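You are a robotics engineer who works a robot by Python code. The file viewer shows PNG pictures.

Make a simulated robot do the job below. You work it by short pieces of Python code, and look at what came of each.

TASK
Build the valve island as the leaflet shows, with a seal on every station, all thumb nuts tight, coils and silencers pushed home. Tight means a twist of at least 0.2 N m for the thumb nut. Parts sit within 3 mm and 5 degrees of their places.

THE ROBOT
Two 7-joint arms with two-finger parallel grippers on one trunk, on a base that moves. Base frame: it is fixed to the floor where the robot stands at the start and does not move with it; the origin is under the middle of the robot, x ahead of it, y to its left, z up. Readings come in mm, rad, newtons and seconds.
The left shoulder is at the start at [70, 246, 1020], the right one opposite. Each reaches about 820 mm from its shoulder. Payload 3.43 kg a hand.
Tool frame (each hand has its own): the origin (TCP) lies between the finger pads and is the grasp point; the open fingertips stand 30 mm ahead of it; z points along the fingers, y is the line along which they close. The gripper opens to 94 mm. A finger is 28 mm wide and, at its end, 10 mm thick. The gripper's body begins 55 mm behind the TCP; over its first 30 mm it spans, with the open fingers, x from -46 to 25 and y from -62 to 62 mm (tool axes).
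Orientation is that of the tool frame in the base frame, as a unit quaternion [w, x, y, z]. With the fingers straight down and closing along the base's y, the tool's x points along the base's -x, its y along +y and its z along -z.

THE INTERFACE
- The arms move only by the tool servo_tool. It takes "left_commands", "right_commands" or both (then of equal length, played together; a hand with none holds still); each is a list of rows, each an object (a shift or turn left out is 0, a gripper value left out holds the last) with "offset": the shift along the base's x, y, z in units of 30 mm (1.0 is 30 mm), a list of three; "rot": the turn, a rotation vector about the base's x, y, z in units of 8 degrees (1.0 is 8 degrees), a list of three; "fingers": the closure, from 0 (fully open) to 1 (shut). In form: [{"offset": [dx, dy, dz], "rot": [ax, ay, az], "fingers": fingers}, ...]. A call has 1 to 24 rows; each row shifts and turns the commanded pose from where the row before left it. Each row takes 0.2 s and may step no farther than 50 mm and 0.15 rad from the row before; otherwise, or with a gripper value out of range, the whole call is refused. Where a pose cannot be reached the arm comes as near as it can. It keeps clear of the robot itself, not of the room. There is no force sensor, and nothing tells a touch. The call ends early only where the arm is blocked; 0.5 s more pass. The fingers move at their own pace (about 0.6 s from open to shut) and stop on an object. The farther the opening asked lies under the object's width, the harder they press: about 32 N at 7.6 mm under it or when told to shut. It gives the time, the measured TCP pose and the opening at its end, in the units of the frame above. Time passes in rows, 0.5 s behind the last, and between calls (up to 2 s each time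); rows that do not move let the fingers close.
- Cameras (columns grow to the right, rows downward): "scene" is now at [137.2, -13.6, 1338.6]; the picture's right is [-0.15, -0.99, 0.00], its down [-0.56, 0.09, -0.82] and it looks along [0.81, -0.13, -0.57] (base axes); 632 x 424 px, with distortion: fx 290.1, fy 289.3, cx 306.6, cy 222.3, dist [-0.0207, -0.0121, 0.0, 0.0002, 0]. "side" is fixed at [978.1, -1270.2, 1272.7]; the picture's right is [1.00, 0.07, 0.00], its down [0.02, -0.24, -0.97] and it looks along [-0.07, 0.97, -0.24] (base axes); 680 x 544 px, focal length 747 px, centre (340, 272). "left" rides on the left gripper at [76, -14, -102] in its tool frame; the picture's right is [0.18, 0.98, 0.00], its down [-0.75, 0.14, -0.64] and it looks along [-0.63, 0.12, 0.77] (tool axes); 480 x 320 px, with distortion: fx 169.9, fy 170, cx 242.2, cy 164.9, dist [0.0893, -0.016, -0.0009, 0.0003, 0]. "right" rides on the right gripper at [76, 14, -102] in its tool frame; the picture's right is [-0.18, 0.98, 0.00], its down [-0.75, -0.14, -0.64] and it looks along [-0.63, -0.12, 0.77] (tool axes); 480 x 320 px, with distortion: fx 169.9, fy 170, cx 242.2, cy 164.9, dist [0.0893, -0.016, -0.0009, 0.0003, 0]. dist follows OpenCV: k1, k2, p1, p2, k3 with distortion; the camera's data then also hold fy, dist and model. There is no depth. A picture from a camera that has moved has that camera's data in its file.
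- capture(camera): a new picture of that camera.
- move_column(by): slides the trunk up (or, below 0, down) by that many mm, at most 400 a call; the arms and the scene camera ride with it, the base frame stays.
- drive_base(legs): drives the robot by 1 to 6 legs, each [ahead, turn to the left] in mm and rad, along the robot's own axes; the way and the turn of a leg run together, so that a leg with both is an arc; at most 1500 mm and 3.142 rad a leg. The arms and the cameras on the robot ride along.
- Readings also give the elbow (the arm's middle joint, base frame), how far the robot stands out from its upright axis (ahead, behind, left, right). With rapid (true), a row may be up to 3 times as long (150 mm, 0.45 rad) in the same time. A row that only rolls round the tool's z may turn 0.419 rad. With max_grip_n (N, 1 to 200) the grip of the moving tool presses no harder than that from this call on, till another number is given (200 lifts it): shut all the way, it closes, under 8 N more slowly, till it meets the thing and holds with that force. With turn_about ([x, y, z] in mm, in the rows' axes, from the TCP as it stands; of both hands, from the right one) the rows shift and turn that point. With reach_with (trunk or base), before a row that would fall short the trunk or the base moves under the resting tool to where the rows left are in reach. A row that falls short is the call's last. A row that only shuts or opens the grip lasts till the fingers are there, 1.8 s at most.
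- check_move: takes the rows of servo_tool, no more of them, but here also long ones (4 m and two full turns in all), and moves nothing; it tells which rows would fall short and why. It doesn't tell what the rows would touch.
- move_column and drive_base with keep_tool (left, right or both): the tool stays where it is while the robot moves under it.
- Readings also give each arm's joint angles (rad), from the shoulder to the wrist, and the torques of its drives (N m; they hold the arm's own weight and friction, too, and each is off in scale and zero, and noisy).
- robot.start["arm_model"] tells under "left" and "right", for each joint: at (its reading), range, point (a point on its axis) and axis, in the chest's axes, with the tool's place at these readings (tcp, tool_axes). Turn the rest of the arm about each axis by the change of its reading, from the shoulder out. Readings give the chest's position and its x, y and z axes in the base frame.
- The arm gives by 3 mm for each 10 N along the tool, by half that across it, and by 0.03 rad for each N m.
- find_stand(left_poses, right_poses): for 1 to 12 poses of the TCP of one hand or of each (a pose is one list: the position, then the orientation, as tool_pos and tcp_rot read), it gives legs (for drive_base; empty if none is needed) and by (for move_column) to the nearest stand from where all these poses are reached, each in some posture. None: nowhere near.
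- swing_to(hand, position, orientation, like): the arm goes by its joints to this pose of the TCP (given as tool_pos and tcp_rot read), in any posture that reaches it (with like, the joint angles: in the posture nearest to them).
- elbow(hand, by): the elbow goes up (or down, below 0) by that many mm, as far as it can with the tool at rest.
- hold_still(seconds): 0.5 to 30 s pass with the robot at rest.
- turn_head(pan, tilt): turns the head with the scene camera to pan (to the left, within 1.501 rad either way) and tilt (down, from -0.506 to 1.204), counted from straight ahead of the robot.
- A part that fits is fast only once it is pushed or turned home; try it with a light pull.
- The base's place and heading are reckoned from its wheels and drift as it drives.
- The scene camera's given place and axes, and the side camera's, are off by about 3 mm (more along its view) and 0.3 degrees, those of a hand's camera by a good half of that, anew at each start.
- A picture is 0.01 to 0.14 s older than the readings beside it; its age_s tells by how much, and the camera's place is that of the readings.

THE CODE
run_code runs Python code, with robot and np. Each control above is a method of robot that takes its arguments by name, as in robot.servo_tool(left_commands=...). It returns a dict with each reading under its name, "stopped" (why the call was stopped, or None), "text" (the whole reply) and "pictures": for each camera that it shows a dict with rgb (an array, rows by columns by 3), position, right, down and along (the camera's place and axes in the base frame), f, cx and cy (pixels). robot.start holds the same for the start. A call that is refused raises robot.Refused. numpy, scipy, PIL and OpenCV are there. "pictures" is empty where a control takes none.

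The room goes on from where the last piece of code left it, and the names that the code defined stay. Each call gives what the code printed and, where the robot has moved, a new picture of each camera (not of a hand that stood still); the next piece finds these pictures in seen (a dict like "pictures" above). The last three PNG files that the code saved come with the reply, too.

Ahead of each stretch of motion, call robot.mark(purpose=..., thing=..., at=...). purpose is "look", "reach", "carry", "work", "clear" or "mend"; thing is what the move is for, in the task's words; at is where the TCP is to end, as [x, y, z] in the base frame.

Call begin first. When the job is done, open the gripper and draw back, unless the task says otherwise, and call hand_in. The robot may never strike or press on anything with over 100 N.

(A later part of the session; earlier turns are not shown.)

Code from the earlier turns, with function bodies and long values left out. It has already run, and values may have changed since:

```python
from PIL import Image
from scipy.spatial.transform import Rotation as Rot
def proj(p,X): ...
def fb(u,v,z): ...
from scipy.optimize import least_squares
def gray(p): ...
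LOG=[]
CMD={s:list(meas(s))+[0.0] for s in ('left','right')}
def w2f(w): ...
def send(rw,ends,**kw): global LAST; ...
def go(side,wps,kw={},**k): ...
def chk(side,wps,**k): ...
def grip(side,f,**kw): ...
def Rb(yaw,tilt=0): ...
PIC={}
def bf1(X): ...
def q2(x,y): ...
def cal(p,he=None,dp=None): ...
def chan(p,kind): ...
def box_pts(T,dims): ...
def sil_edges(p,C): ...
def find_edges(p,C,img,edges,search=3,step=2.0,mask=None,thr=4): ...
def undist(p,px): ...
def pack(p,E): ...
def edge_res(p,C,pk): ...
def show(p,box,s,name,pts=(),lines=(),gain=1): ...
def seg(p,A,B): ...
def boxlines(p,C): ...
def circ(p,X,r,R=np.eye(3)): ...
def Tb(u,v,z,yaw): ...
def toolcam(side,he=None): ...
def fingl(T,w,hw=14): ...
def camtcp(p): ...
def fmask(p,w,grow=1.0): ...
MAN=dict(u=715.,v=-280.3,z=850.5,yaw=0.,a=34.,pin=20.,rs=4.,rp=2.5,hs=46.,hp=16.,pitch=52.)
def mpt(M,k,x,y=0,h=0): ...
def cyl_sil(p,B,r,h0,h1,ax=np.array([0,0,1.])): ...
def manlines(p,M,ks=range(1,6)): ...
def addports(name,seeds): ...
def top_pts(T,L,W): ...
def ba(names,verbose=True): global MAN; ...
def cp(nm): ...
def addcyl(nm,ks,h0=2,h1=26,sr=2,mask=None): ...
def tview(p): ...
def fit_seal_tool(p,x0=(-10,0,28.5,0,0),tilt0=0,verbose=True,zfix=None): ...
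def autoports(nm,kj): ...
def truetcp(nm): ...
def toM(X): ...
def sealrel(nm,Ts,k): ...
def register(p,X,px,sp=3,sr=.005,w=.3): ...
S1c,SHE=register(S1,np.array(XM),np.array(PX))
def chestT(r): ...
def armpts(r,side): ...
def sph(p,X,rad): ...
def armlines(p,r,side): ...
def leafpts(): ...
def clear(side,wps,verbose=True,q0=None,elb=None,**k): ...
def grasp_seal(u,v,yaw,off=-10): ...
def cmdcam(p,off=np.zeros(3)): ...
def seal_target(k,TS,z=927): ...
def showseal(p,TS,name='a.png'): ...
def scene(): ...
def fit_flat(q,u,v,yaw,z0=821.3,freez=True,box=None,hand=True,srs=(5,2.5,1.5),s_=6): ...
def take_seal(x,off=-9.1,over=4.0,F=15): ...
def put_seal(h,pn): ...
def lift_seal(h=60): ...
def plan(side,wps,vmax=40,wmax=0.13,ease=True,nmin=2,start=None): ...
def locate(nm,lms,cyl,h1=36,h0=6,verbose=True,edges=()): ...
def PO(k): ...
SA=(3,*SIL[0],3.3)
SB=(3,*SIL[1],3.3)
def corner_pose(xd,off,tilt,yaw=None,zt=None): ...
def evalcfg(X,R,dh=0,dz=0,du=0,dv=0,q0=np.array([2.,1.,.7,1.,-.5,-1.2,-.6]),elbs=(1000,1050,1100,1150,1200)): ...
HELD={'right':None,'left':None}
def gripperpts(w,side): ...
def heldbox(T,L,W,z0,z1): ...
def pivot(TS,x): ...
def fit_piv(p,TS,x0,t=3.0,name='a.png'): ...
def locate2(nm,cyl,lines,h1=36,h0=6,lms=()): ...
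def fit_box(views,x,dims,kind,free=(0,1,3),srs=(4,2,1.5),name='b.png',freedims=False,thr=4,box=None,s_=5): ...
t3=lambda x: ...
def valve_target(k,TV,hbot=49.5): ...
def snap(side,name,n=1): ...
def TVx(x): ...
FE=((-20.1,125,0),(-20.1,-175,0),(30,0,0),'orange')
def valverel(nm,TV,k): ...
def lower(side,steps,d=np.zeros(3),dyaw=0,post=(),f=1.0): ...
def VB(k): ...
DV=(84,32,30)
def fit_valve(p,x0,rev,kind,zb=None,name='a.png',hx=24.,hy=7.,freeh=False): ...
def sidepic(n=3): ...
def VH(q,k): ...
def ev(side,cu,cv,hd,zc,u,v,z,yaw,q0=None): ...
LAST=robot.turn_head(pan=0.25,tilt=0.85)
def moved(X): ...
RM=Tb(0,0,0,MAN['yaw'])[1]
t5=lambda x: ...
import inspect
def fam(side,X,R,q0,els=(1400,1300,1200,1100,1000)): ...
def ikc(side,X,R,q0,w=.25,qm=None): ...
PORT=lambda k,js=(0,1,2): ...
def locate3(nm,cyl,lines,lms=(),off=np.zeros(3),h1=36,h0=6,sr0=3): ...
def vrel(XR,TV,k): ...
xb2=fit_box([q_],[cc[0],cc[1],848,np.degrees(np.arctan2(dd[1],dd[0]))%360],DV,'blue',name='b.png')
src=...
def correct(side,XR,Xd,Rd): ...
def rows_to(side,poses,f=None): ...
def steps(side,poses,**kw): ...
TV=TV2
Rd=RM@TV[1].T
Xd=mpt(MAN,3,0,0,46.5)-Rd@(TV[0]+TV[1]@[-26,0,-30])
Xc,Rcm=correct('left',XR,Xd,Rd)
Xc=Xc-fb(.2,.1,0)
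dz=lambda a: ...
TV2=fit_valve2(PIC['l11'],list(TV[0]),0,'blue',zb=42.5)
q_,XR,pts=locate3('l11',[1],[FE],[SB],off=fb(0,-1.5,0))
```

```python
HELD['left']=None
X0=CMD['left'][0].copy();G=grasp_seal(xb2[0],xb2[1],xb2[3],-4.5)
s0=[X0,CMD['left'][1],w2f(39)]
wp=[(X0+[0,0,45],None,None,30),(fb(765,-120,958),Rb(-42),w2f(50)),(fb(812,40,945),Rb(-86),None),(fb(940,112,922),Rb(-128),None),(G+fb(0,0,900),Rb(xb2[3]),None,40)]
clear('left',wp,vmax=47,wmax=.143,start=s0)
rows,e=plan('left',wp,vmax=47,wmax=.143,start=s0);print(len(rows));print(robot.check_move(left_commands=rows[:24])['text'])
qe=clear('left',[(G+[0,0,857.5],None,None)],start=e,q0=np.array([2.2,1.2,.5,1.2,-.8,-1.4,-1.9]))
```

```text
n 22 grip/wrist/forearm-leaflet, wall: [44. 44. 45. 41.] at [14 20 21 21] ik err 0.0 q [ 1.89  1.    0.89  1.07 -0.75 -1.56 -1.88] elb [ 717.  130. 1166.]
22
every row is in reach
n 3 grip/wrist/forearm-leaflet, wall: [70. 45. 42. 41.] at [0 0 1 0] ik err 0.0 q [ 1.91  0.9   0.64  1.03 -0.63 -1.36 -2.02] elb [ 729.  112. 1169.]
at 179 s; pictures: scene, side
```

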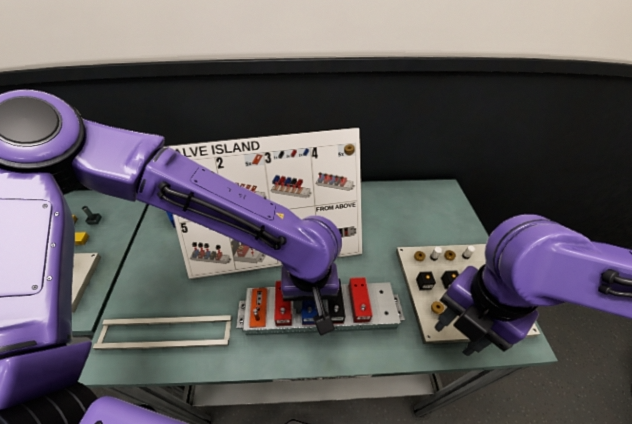

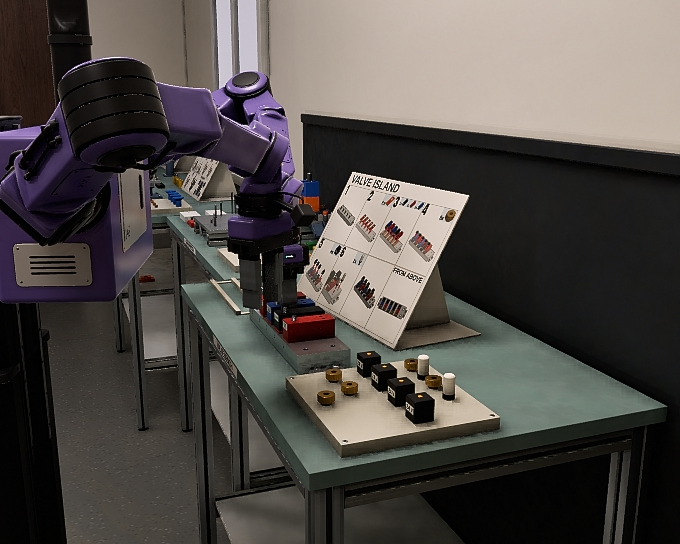

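```python
robot.mark(purpose='clear',thing='blue valve on station 3',at=(X0+[0,0,45]).tolist())
grip('left',w2f(39))
robot.mark(purpose='reach',thing='blue valve for station 1',at=(G+[0,0,857.5]).tolist())
go('left',wp,vmax=47,wmax=.143)
snap('left','l12',3)
q_=cmdcam(PIC['l12'],np.array([0,0,-.5]))
xb2=fit_box([q_],xb2,DV,'blue',name='a.png')
```

```text
left t 179.3 uvz [ 728.6 -292.3  893.3] err [ 1.6 -1.2 -0.2] rot err [-0.08  0.05 -0.5 ] w 38.8 q [ 2.09  0.5   0.95  2.17 -1.06 -1.24  2.13] elb [ 744.    0. 1245.] stop None
left t 184.3 uvz [1040.1   72.   901.3] err [ 1.  -0.9  1.3] rot err [ 0.15  0.21 -0.15] w 49.8 q [ 1.96  0.96  0.78  1.06 -0.69 -1.53 -1.92] elb [ 719.  127. 1173.] stop None
box [1036.659   71.688  210.942] 0.13 88
at 184 s; pictures: scene, left, side, a.png
```

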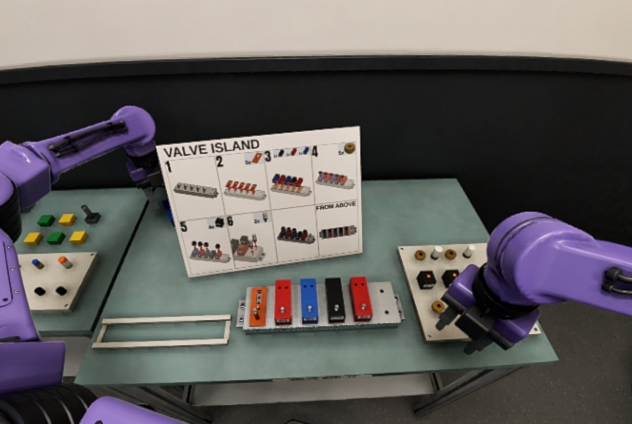

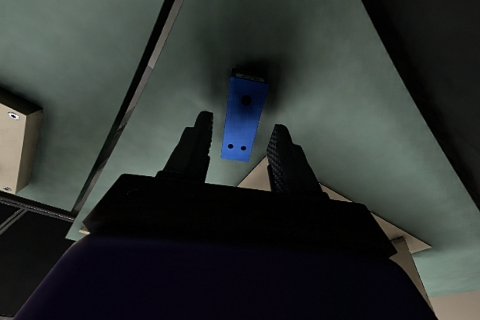

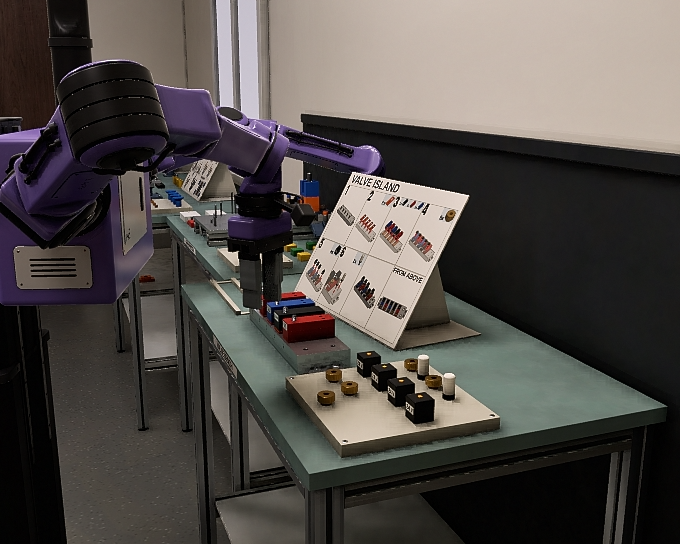

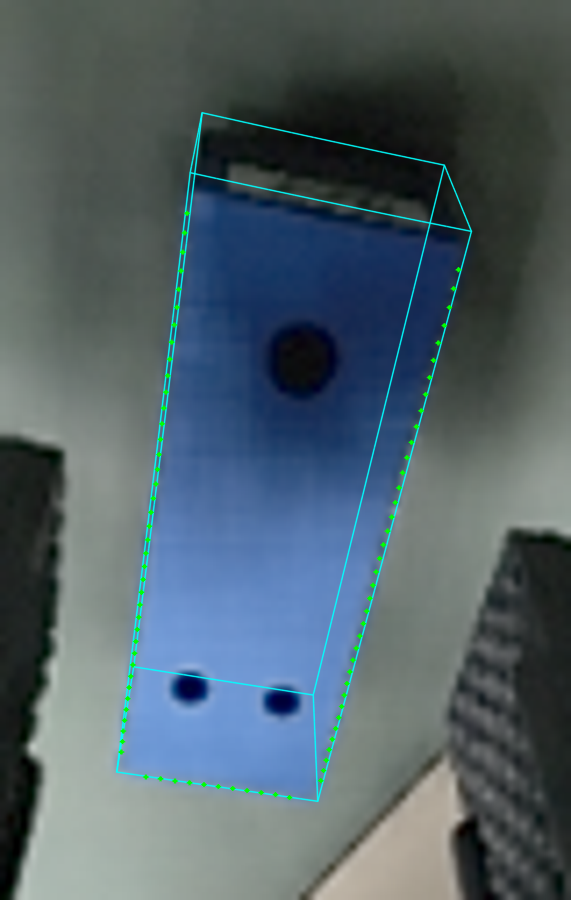

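```python
G=grasp_seal(1035.6,71.1,210.9,-4.5)
go('left',[(G+[0,0,882],Rb(210.9),None,20),(G+[0,0,857],None,None,14)])
grip('left',1.0,max_grip_n=32)
snap('left','l13',3)
TV=fit_valve(PIC['l13'],[-4.5,0,11],0,'blue',zb=41.2)
HELD['left']=heldbox(TV,84,32,-30,0)
Xt,Rt=valve_target(1,TV);Xt=Xt+fb(0,.8,.7);print(bf1(Xt))
wp=[(G+fb(-3,2,890),None,None,20),(fb(945,112,915),Rb(-128),None),(fb(815,45,942),Rb(-84),None),(fb(765,-85,955),Rb(-36),None),(Xt+fb(3,20,13),Rb(-3),None),(Xt,Rt,None,18)]
clear('left',wp,vmax=45,wmax=.143);rows,e=plan('left',wp,vmax=45,wmax=.143);print(len(rows));print(robot.check_move(left_commands=rows[:24])['text'])
```

```text
left t 185.6 uvz [1039.6   72.7  857.2] err [ 0.1 -0.7  0.2] rot err [ 0.2   0.11 -0.24] w 49.8 q [ 1.86  0.94  0.77  1.03 -0.7  -1.42 -1.98] elb [ 725.  115. 1155.] stop None
left t 186.2 uvz [1039.6   72.8  857.3] err [ 0.2 -0.6  0.3] rot err [ 0.2   0.11 -0.24] w 31.4 q [ 1.86  0.94  0.77  1.03 -0.7  -1.42 -1.98] elb [ 723.  116. 1155.] stop None
valve in tool [-6.4   -0.058 11.413  0.043  0.066 23.998  7.001] rms 0.22 holes [-0.051 -0.215 -0.032  0.131  0.011  0.071]
[ 730.5 -188.4  939.9]
n 23 grip/wrist/forearm-leaflet, wall: [33. 44. 44. 41.] at [9 2 0 0] ik err 0.0 q [ 2.19  1.    0.97  2.39 -0.93 -1.55  2.02] elb [ 697.  135. 1213.]
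23
every row is in reach
at 186 s; pictures: scene, left, side, a.png
```

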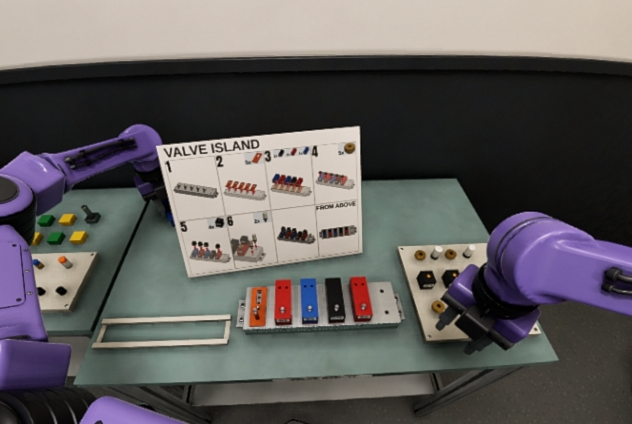

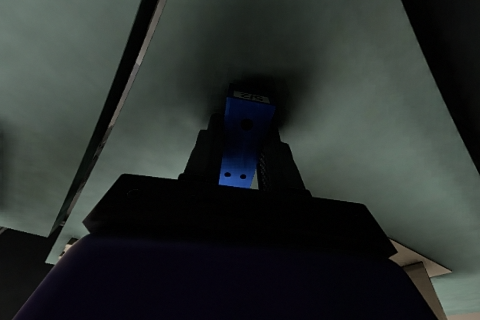

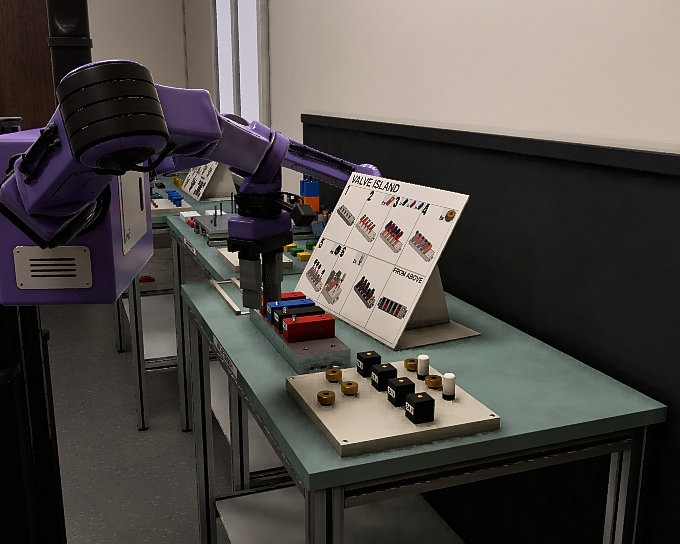

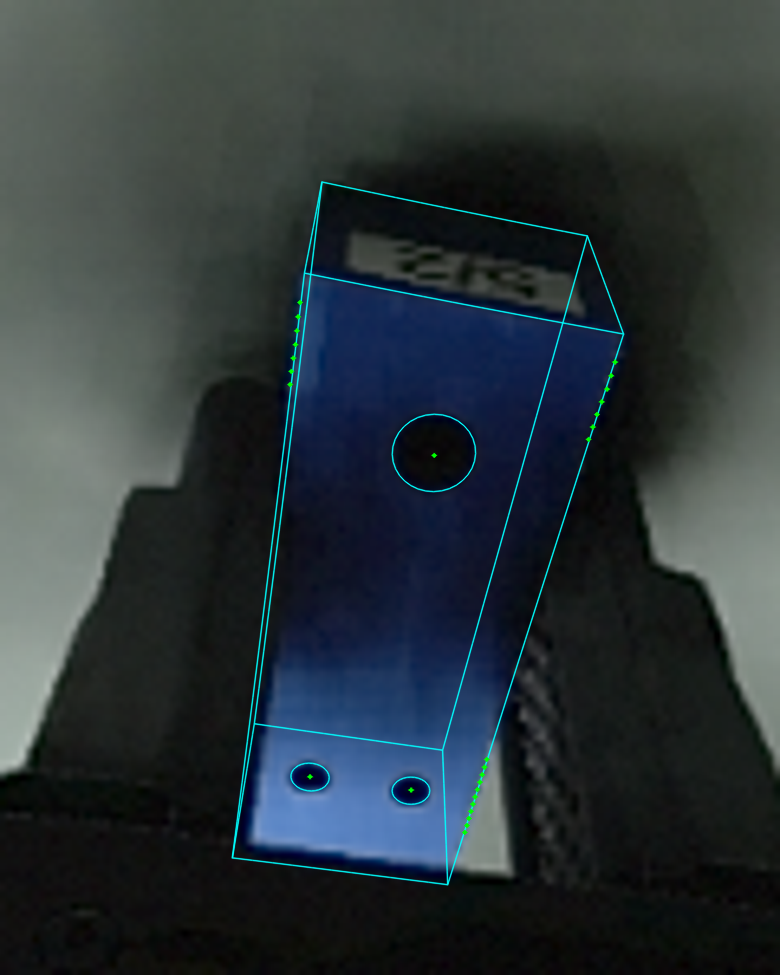

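```python
wp[1]=(fb(942,116,915),Rb(-128),None);wp[2]=(fb(808,48,942),Rb(-84),None)
clear('left',wp,vmax=45,wmax=.143);rows,e=plan('left',wp,vmax=45,wmax=.143);t_=robot.check_move(left_commands=rows[:24])['text'];print(len(rows),t_)
assert 'every row' in t_
robot.mark(purpose='carry',thing='blue valve to station 1',at=(Xt-[0,0,46]).tolist())
go('left',wp,vmax=45,wmax=.143)
snap('left','l14',3)
TV2=fit_valve2(PIC['l14'],list(TV[0]),0,'blue',zb=41.4)
q_,XR,pts=locate3('l14',[(2,34,41),(3,34,41),(4,34,41)],[FE],[SA,SB],off=fb(0.5,-.8,0))
h,pn=vrel(XR,TV2,1)
show(q_,(0,10,400,220),2.8,'b.png',pts,manlines(q_,MAN),1.6)
```

```text
n 24 grip/wrist/forearm-leaflet, wall: [41. 44. 44. 41.] at [9 2 0 0] ik err 0.0 q [ 2.16  1.01  1.    2.39 -0.93 -1.57  2.03] elb [ 698.  136. 1209.]
24 every row is in reach
left t 191.5 uvz [ 729.6 -189.3  940.9] err [-0.9 -0.9  1. ] rot err [ 0.06  0.2  -0.47] w 31.9 q [ 2.2   0.99  0.95  2.39 -0.95 -1.53  2.  ] elb [ 697.  133. 1220.] stop None
valve in tool [-6.461  0.005 11.293  0.035 -0.08  24.002  7.   ] rms 0.23 holes [-0.001 -0.011 -0.112 -0.076 -0.118 -0.137]
l14 true-cmd [ 0.2 -1.4 -0.1] rot [ 0.03  0.02 -0.54] rms 0.42 0
hole [-0.152 -0.469 49.675] pin [-0.153 -0.661 49.717] yaw -0.55 tilt [0.12 0.03]
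at 192 s; pictures: scene, left, side, a.png, b.png
```

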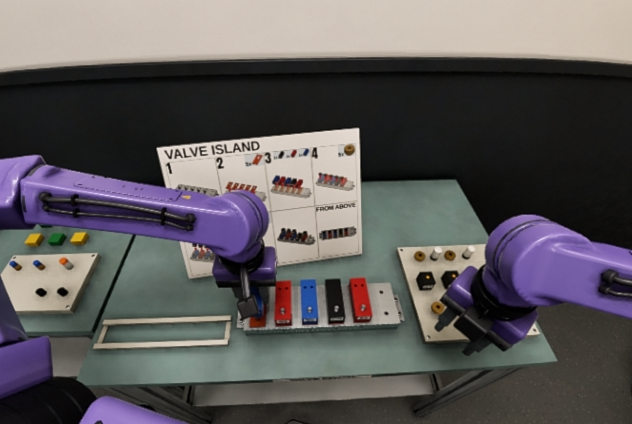

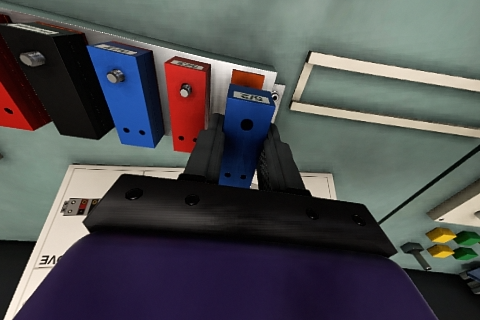

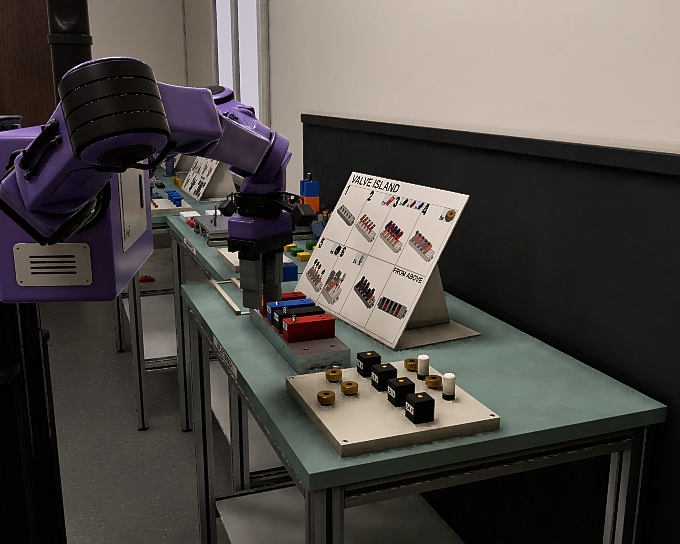

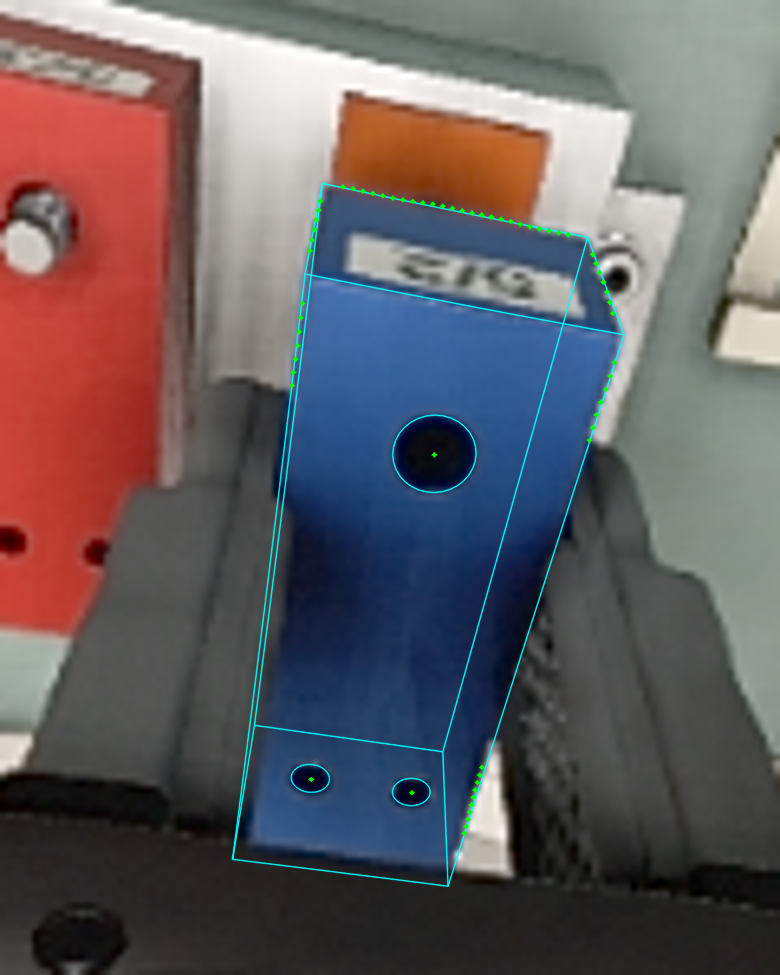

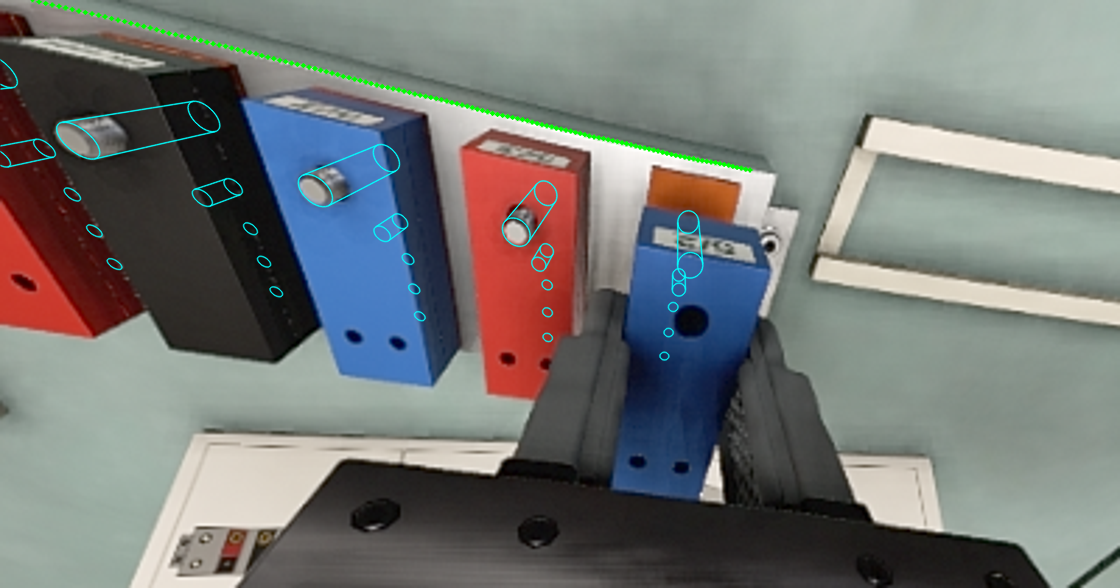

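```python
src=inspect.getsource(locate3).replace("b=blob(q,proj(q,X)[0],max(2.5,np.ptp(c,axis=0).max()/2+1.8))","b=blob(q,proj(q,X)[0],max(2.5,np.ptp(c,axis=0).max()/2+1.8)) if len(lm)<6 else disc(q,X,rr,lm[5],pts)").replace('def locate3','def locate4')
def disc(q,X,rr,ch,pts=None,R=np.eye(3),sr=1.6,thr=5):
    """centre (px) of a bright disc, by its rim"""
    img=gray(q) if ch=='gray' else chan(q,ch);c0=proj(q,X)[0];a=np.linspace(0,2*np.pi,32,endpoint=False)
    rim=proj(q,X+rr*(np.c_[np.cos(a),np.sin(a),0*a]@R.T));sh=np.zeros(2)
    from scipy.ndimage import map_coordinates as mc
    tg=np.roll(rim,-1,0)-np.roll(rim,1,0);nr=np.c_[tg[:,1],-tg[:,0]];nr/=np.linalg.norm(nr,axis=1)[:,None];nr*=np.sign(((rim-c0)*nr).sum(1))[:,None]
    t=np.arange(-sr,sr+.01,.1)
    for it in range(2):
        P=rim[:,None]+sh+t[None,:,None]*nr[:,None];v=mc(img,[P[...,1],P[...,0]],order=3,mode='nearest');g=-np.gradient(v,axis=1)*10
        k=g.argmax(1);ok=(g.max(1)>thr)&(k>0)&(k<len(t)-1)
        if ok.sum()<12: return None
        s=least_squares(lambda x:nr[ok]@x[:2]+x[2]-t[k[ok]],np.zeros(3),loss='soft_l1',f_scale=.2);E=rim[ok]+sh+t[k[ok]][:,None]*nr[ok];sh=sh+s.x[:2]
    if pts is not None: pts+=list(E)
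    return c0+sh,-100,s.x[2]
exec(src)
TOP=lambda k:(k,0,0,3.3,42,'gray')
q_,XR,pts=locate4('l14',[],[FE],[TOP(2),TOP(3),TOP(4)],off=fb(0.2,-1.4,0))
h,pn=vrel(XR,TV2,1)
show(q_,(10,35,210,105),6,'b.png',pts,manlines(q_,MAN),1.3)
q_,XR_,pts=locate4('l11',[1],[FE],[TOP(2),TOP(3),TOP(4),TOP(5)],off=fb(0,-1.5,0))
q_,XR_,pts=locate4('l11',[],[FE],[TOP(2),TOP(3),TOP(4),TOP(5)],off=fb(0,-1.5,0))
```

```text
l14 true-cmd [ 0.4 -1.6 -1.3] rot [ 0.12 -0.   -0.52] rms 0.43 3
hole [ 0.037 -0.594 48.461] pin [ 0.036 -0.78  48.514] yaw -0.53 tilt [0.15 0.12]
l11 true-cmd [ 0.4 -1.9  0. ] rot [ 0.02 -0.13 -0.44] rms 0.33 4
l11 true-cmd [ 0.5 -1.9  0. ] rot [-0.   -0.14 -0.45] rms 0.32 4
at 192 s; pictures: b.png
```

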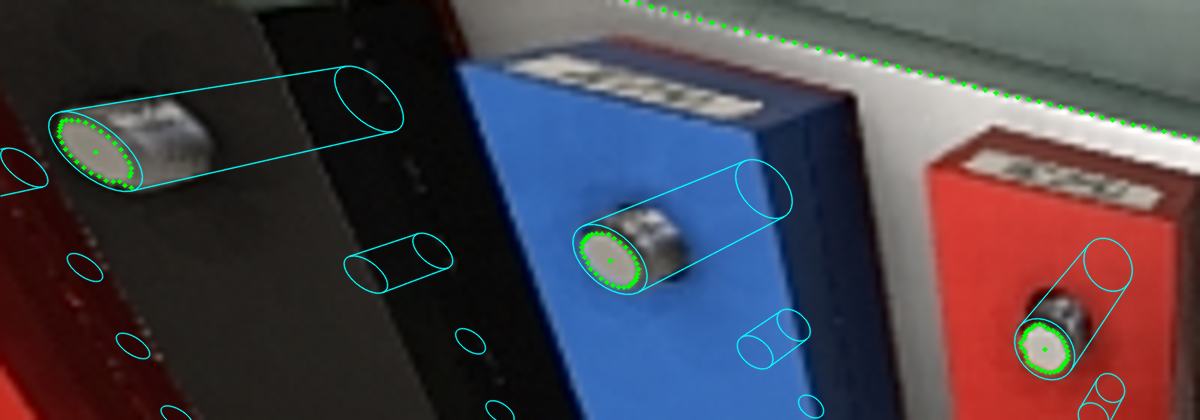

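```python
TV=TV2
lower('left',[3,5,5],d=RM@np.array([0,.7,0]),dyaw=.5)
snap('left','l15',3)
TV2=fit_valve2(PIC['l15'],list(TV[0]),0,'blue',zb=41.4)
q_,XR,pts=locate4('l15',[],[FE],[TOP(2),TOP(3),TOP(4)],off=fb(0.3,-1.6,-.5))
h,pn=vrel(XR,TV2,1);print(LOG[-2]['left_joint torques'],LAST['left_joint torques'])
if h[2]<38.5 and abs(TV2[0][2]-TV[0][2])<1:
    r_=h[2]-2.2
    lower('left',list(np.array([7,10,9,5.5,3])*r_/34.5),d=RM@np.array([-h[0]*.5,-h[1]*.6,0]))
    snap('left','l16',3)
    q_,XR,pts=locate4('l16',[],[FE],[TOP(1),TOP(2),TOP(3)],off=fb(0.3,-1.6,0))
    h,pn=vrel(XR,TV,1);print(LAST['left_joint torques'])
    show(q_,(20,20,420,230),2.8,'b.png',pts,manlines(q_,MAN),1.6)
```

```text
left t 192.5 uvz [ 729.6 -188.4  927.7] err [-0.9 -0.7  0.8] rot err [ 0.06  0.2  -0.5 ] w 31.9 q [ 2.18  0.99  0.93  2.39 -1.   -1.5   2.  ] elb [ 699.  130. 1216.] stop None
valve in tool [-6.418 -0.003 11.233  0.041 -0.083 24.002  7.   ] rms 0.19 holes [ 0.044 -0.009 -0.115 -0.079 -0.089 -0.117]
l15 true-cmd [ 0.4 -1.8 -1.1] rot [ 0.12  0.02 -0.48] rms 0.4 3
hole [-0.057 -0.261 35.735] pin [-0.057 -0.255 35.779] yaw 0.02 tilt [0.13 0.12]
[10.2, -2.44, 7.48, -1.5, -0.02, 0.04, 0.05] [10.27, -1.68, 7.19, -0.67, -0.01, 0.05, 0.01]
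left t 193.9 uvz [ 729.9 -188.2  894.4] err [-0.6 -0.7  1. ] rot err [ 0.08  0.09 -0.36] w 31.9 q [ 2.09  0.97  0.9   2.38 -1.12 -1.43  2.01] elb [ 710.  129. 1203.] stop None
l16 true-cmd [ 0.5 -1.9 -0.2] rot [ 0.09  0.02 -0.51] rms 0.53 3
hole [ 0.105 -0.238  3.051] pin [ 0.105 -0.246  3.096] yaw -0.02 tilt [0.13 0.09]
[9.92, -2.42, 6.73, 0.72, 0.36, 0.22, 0.03]
at 194 s; pictures: scene, left, side, a.png, b.png
```

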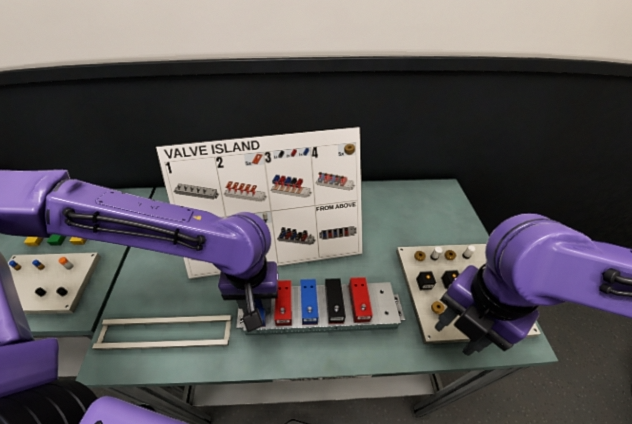

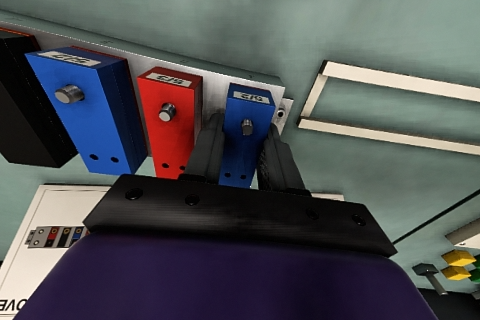

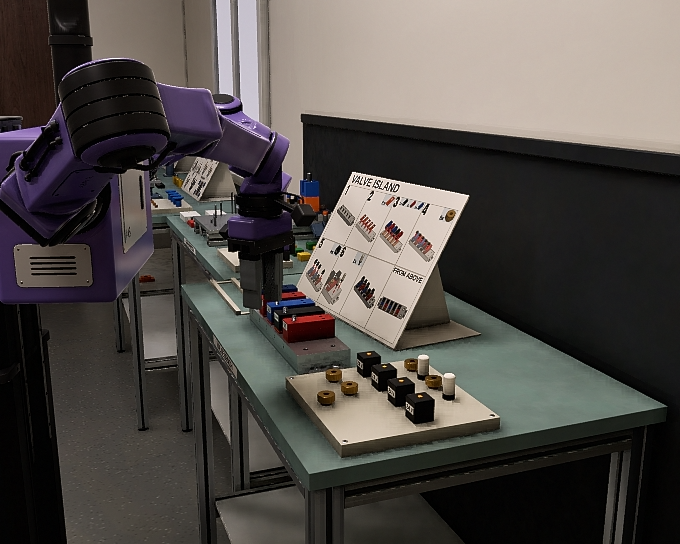

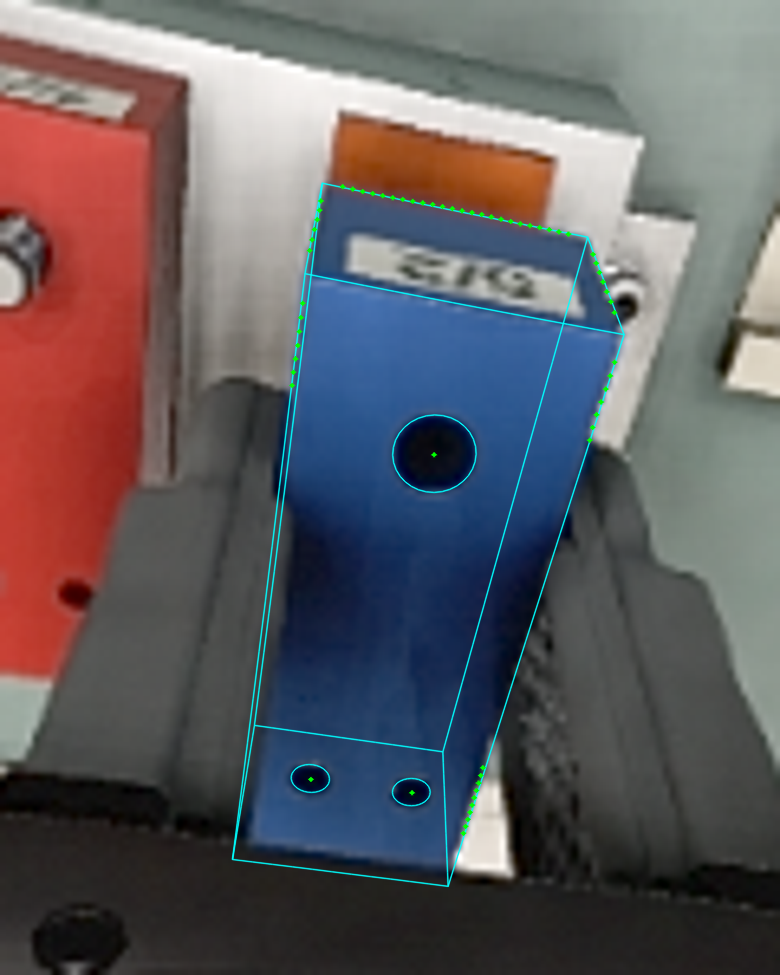

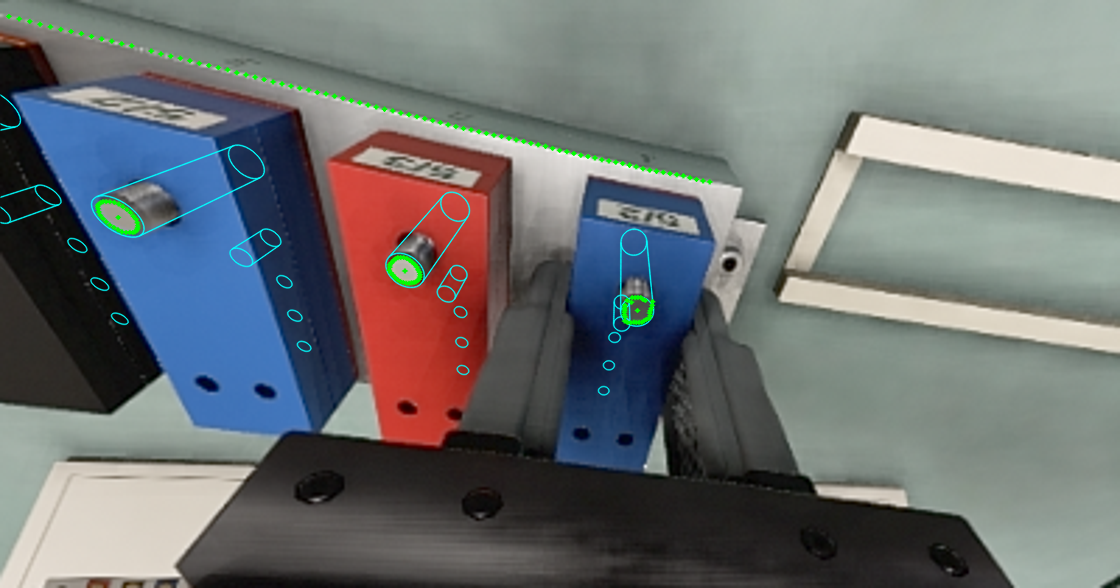

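```python
HELD['left']=None
X0=CMD['left'][0].copy()
s0=[X0,CMD['left'][1],w2f(39)]
wp=[(X0+[0,0,45],None,None,30),(fb(762,-80,965),Rb(-12),w2f(70)),(fb(770,70,985),Rb(-35),0.)]
clear('left',wp,vmax=45,start=s0)
rows,e=plan('left',wp,vmax=45,start=s0);t_=robot.check_move(left_commands=rows[:24])['text'];print(len(rows),t_)
assert 'every row' in t_
robot.mark(purpose='clear',thing='blue valve on station 1',at=fb(770,70,985).tolist())
grip('left',w2f(39))
go('left',wp,vmax=45)
snap('right','r50',4)
Image.fromarray(PIC['r50']['rgb'].astype(np.uint8)).resize((1200,800),Image.BICUBIC).save('a.png')
D=sidepic(6);show(D,(260,270,520,460),4.5,'b.png',gain=1.3)
```

```text
n 10 grip/wrist/forearm-leaflet, wall: [ 90. 171. 179. 337.] at [5 6 6 9] ik err 0.0 q [ 2.31  1.99  1.13  2.31 -0.61 -2.53  1.06] elb [ 506.  239. 1054.]
10 every row is in reach
left t 194.5 uvz [ 729.5 -188.3  894. ] err [-1.1 -0.8  0.6] rot err [ 0.08  0.09 -0.36] w 38.7 q [ 2.09  0.97  0.9   2.38 -1.12 -1.43  2.01] elb [ 707.  125. 1202.] stop None
left t 197.1 uvz [769.5  70.4 985.3] err [-0.5  0.4  0.3] rot err [ 0.11 -0.01 -0.38] w 91.8 q [ 2.35  2.    1.1   2.3  -0.59 -2.57  1.08] elb [ 504.  236. 1050.] stop None
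at 197 s; pictures: scene, left, side, a.png, b.png
```

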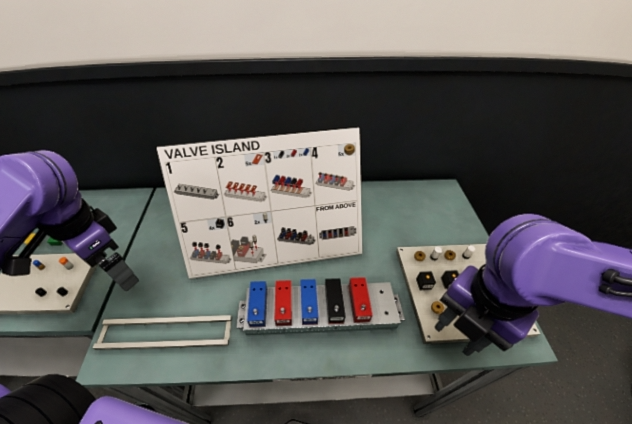

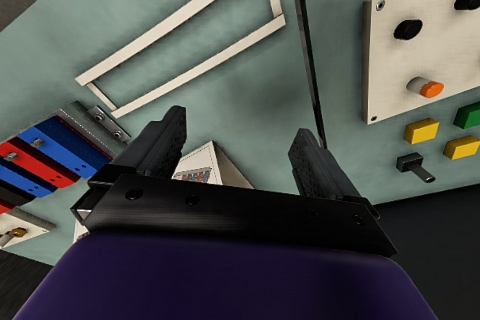

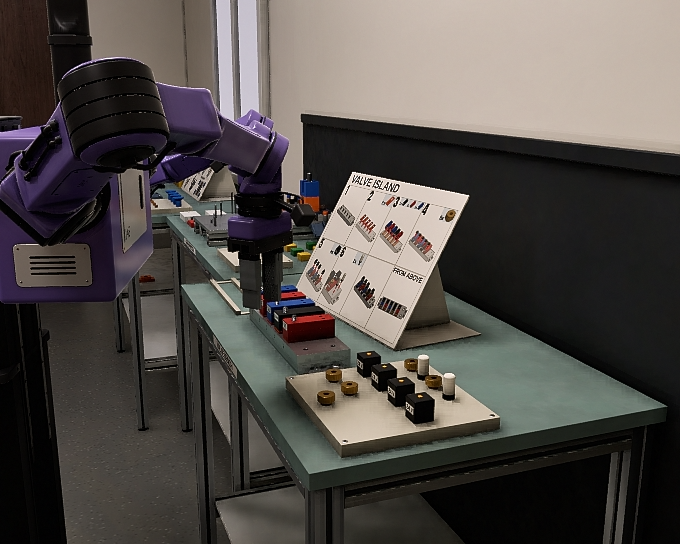

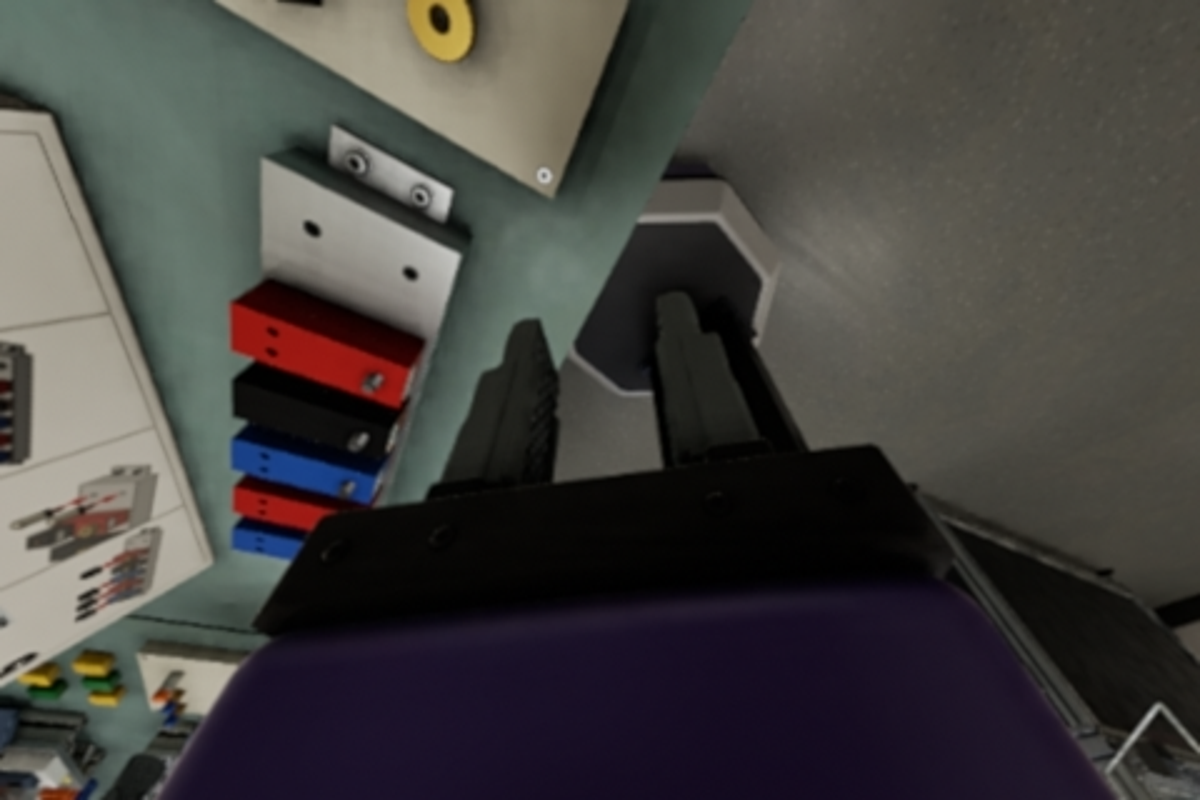

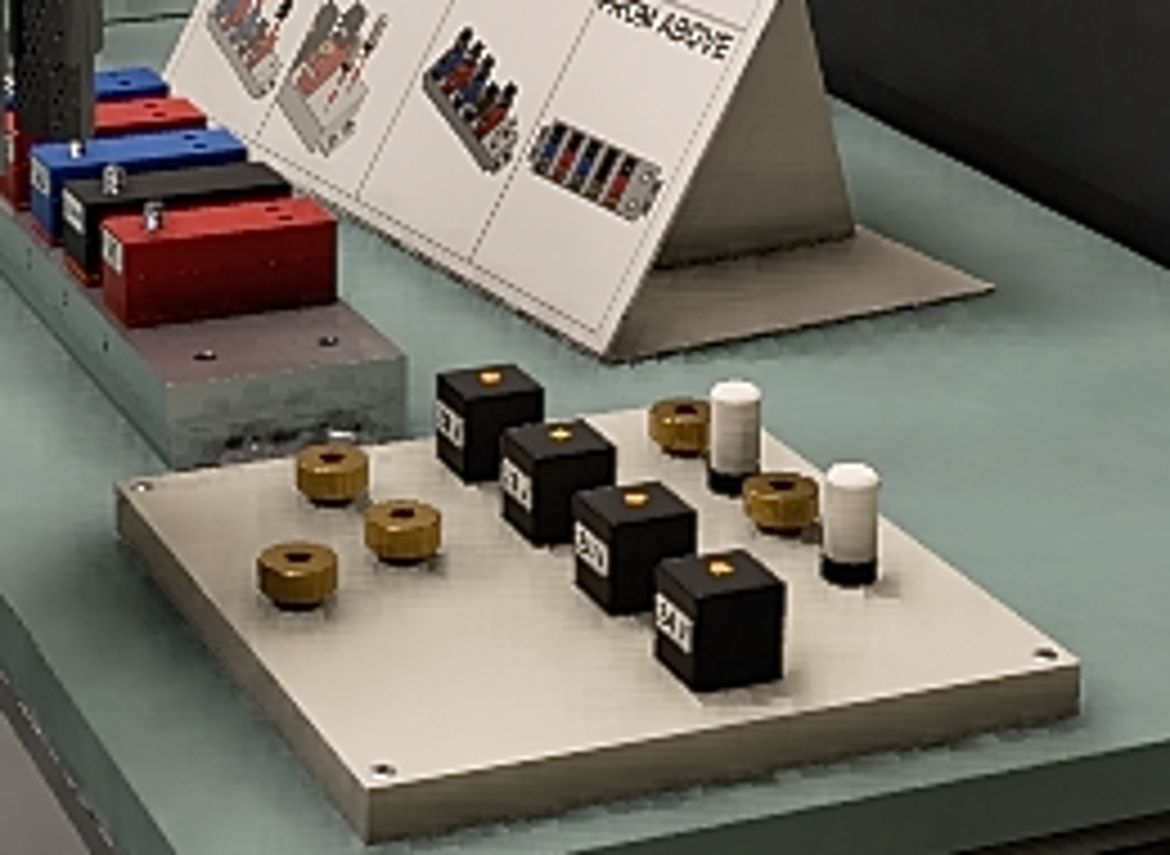

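```python
show(D,(310,360,370,412),18,'a.png',gain=1.6)
S3=scene();S3['rgb']=np.mean([robot.capture(camera='scene')['pictures']['scene']['rgb'] for i in range(5)],0)
show(S3,(390,235,500,345),9,'b.png',gain=1.4)
print([ (k,PIC[k]['side'] if 'side' in PIC[k] else None) for k in PIC][:8]); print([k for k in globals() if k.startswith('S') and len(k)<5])
show(S1c,(0,0,632,424),2,'c.png')
```

```text
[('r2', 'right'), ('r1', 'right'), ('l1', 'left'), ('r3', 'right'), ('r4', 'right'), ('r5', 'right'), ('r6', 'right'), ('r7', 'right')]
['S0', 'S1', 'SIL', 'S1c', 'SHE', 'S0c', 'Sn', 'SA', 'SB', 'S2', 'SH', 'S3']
at 197 s; pictures: a.png, b.png, c.png
```

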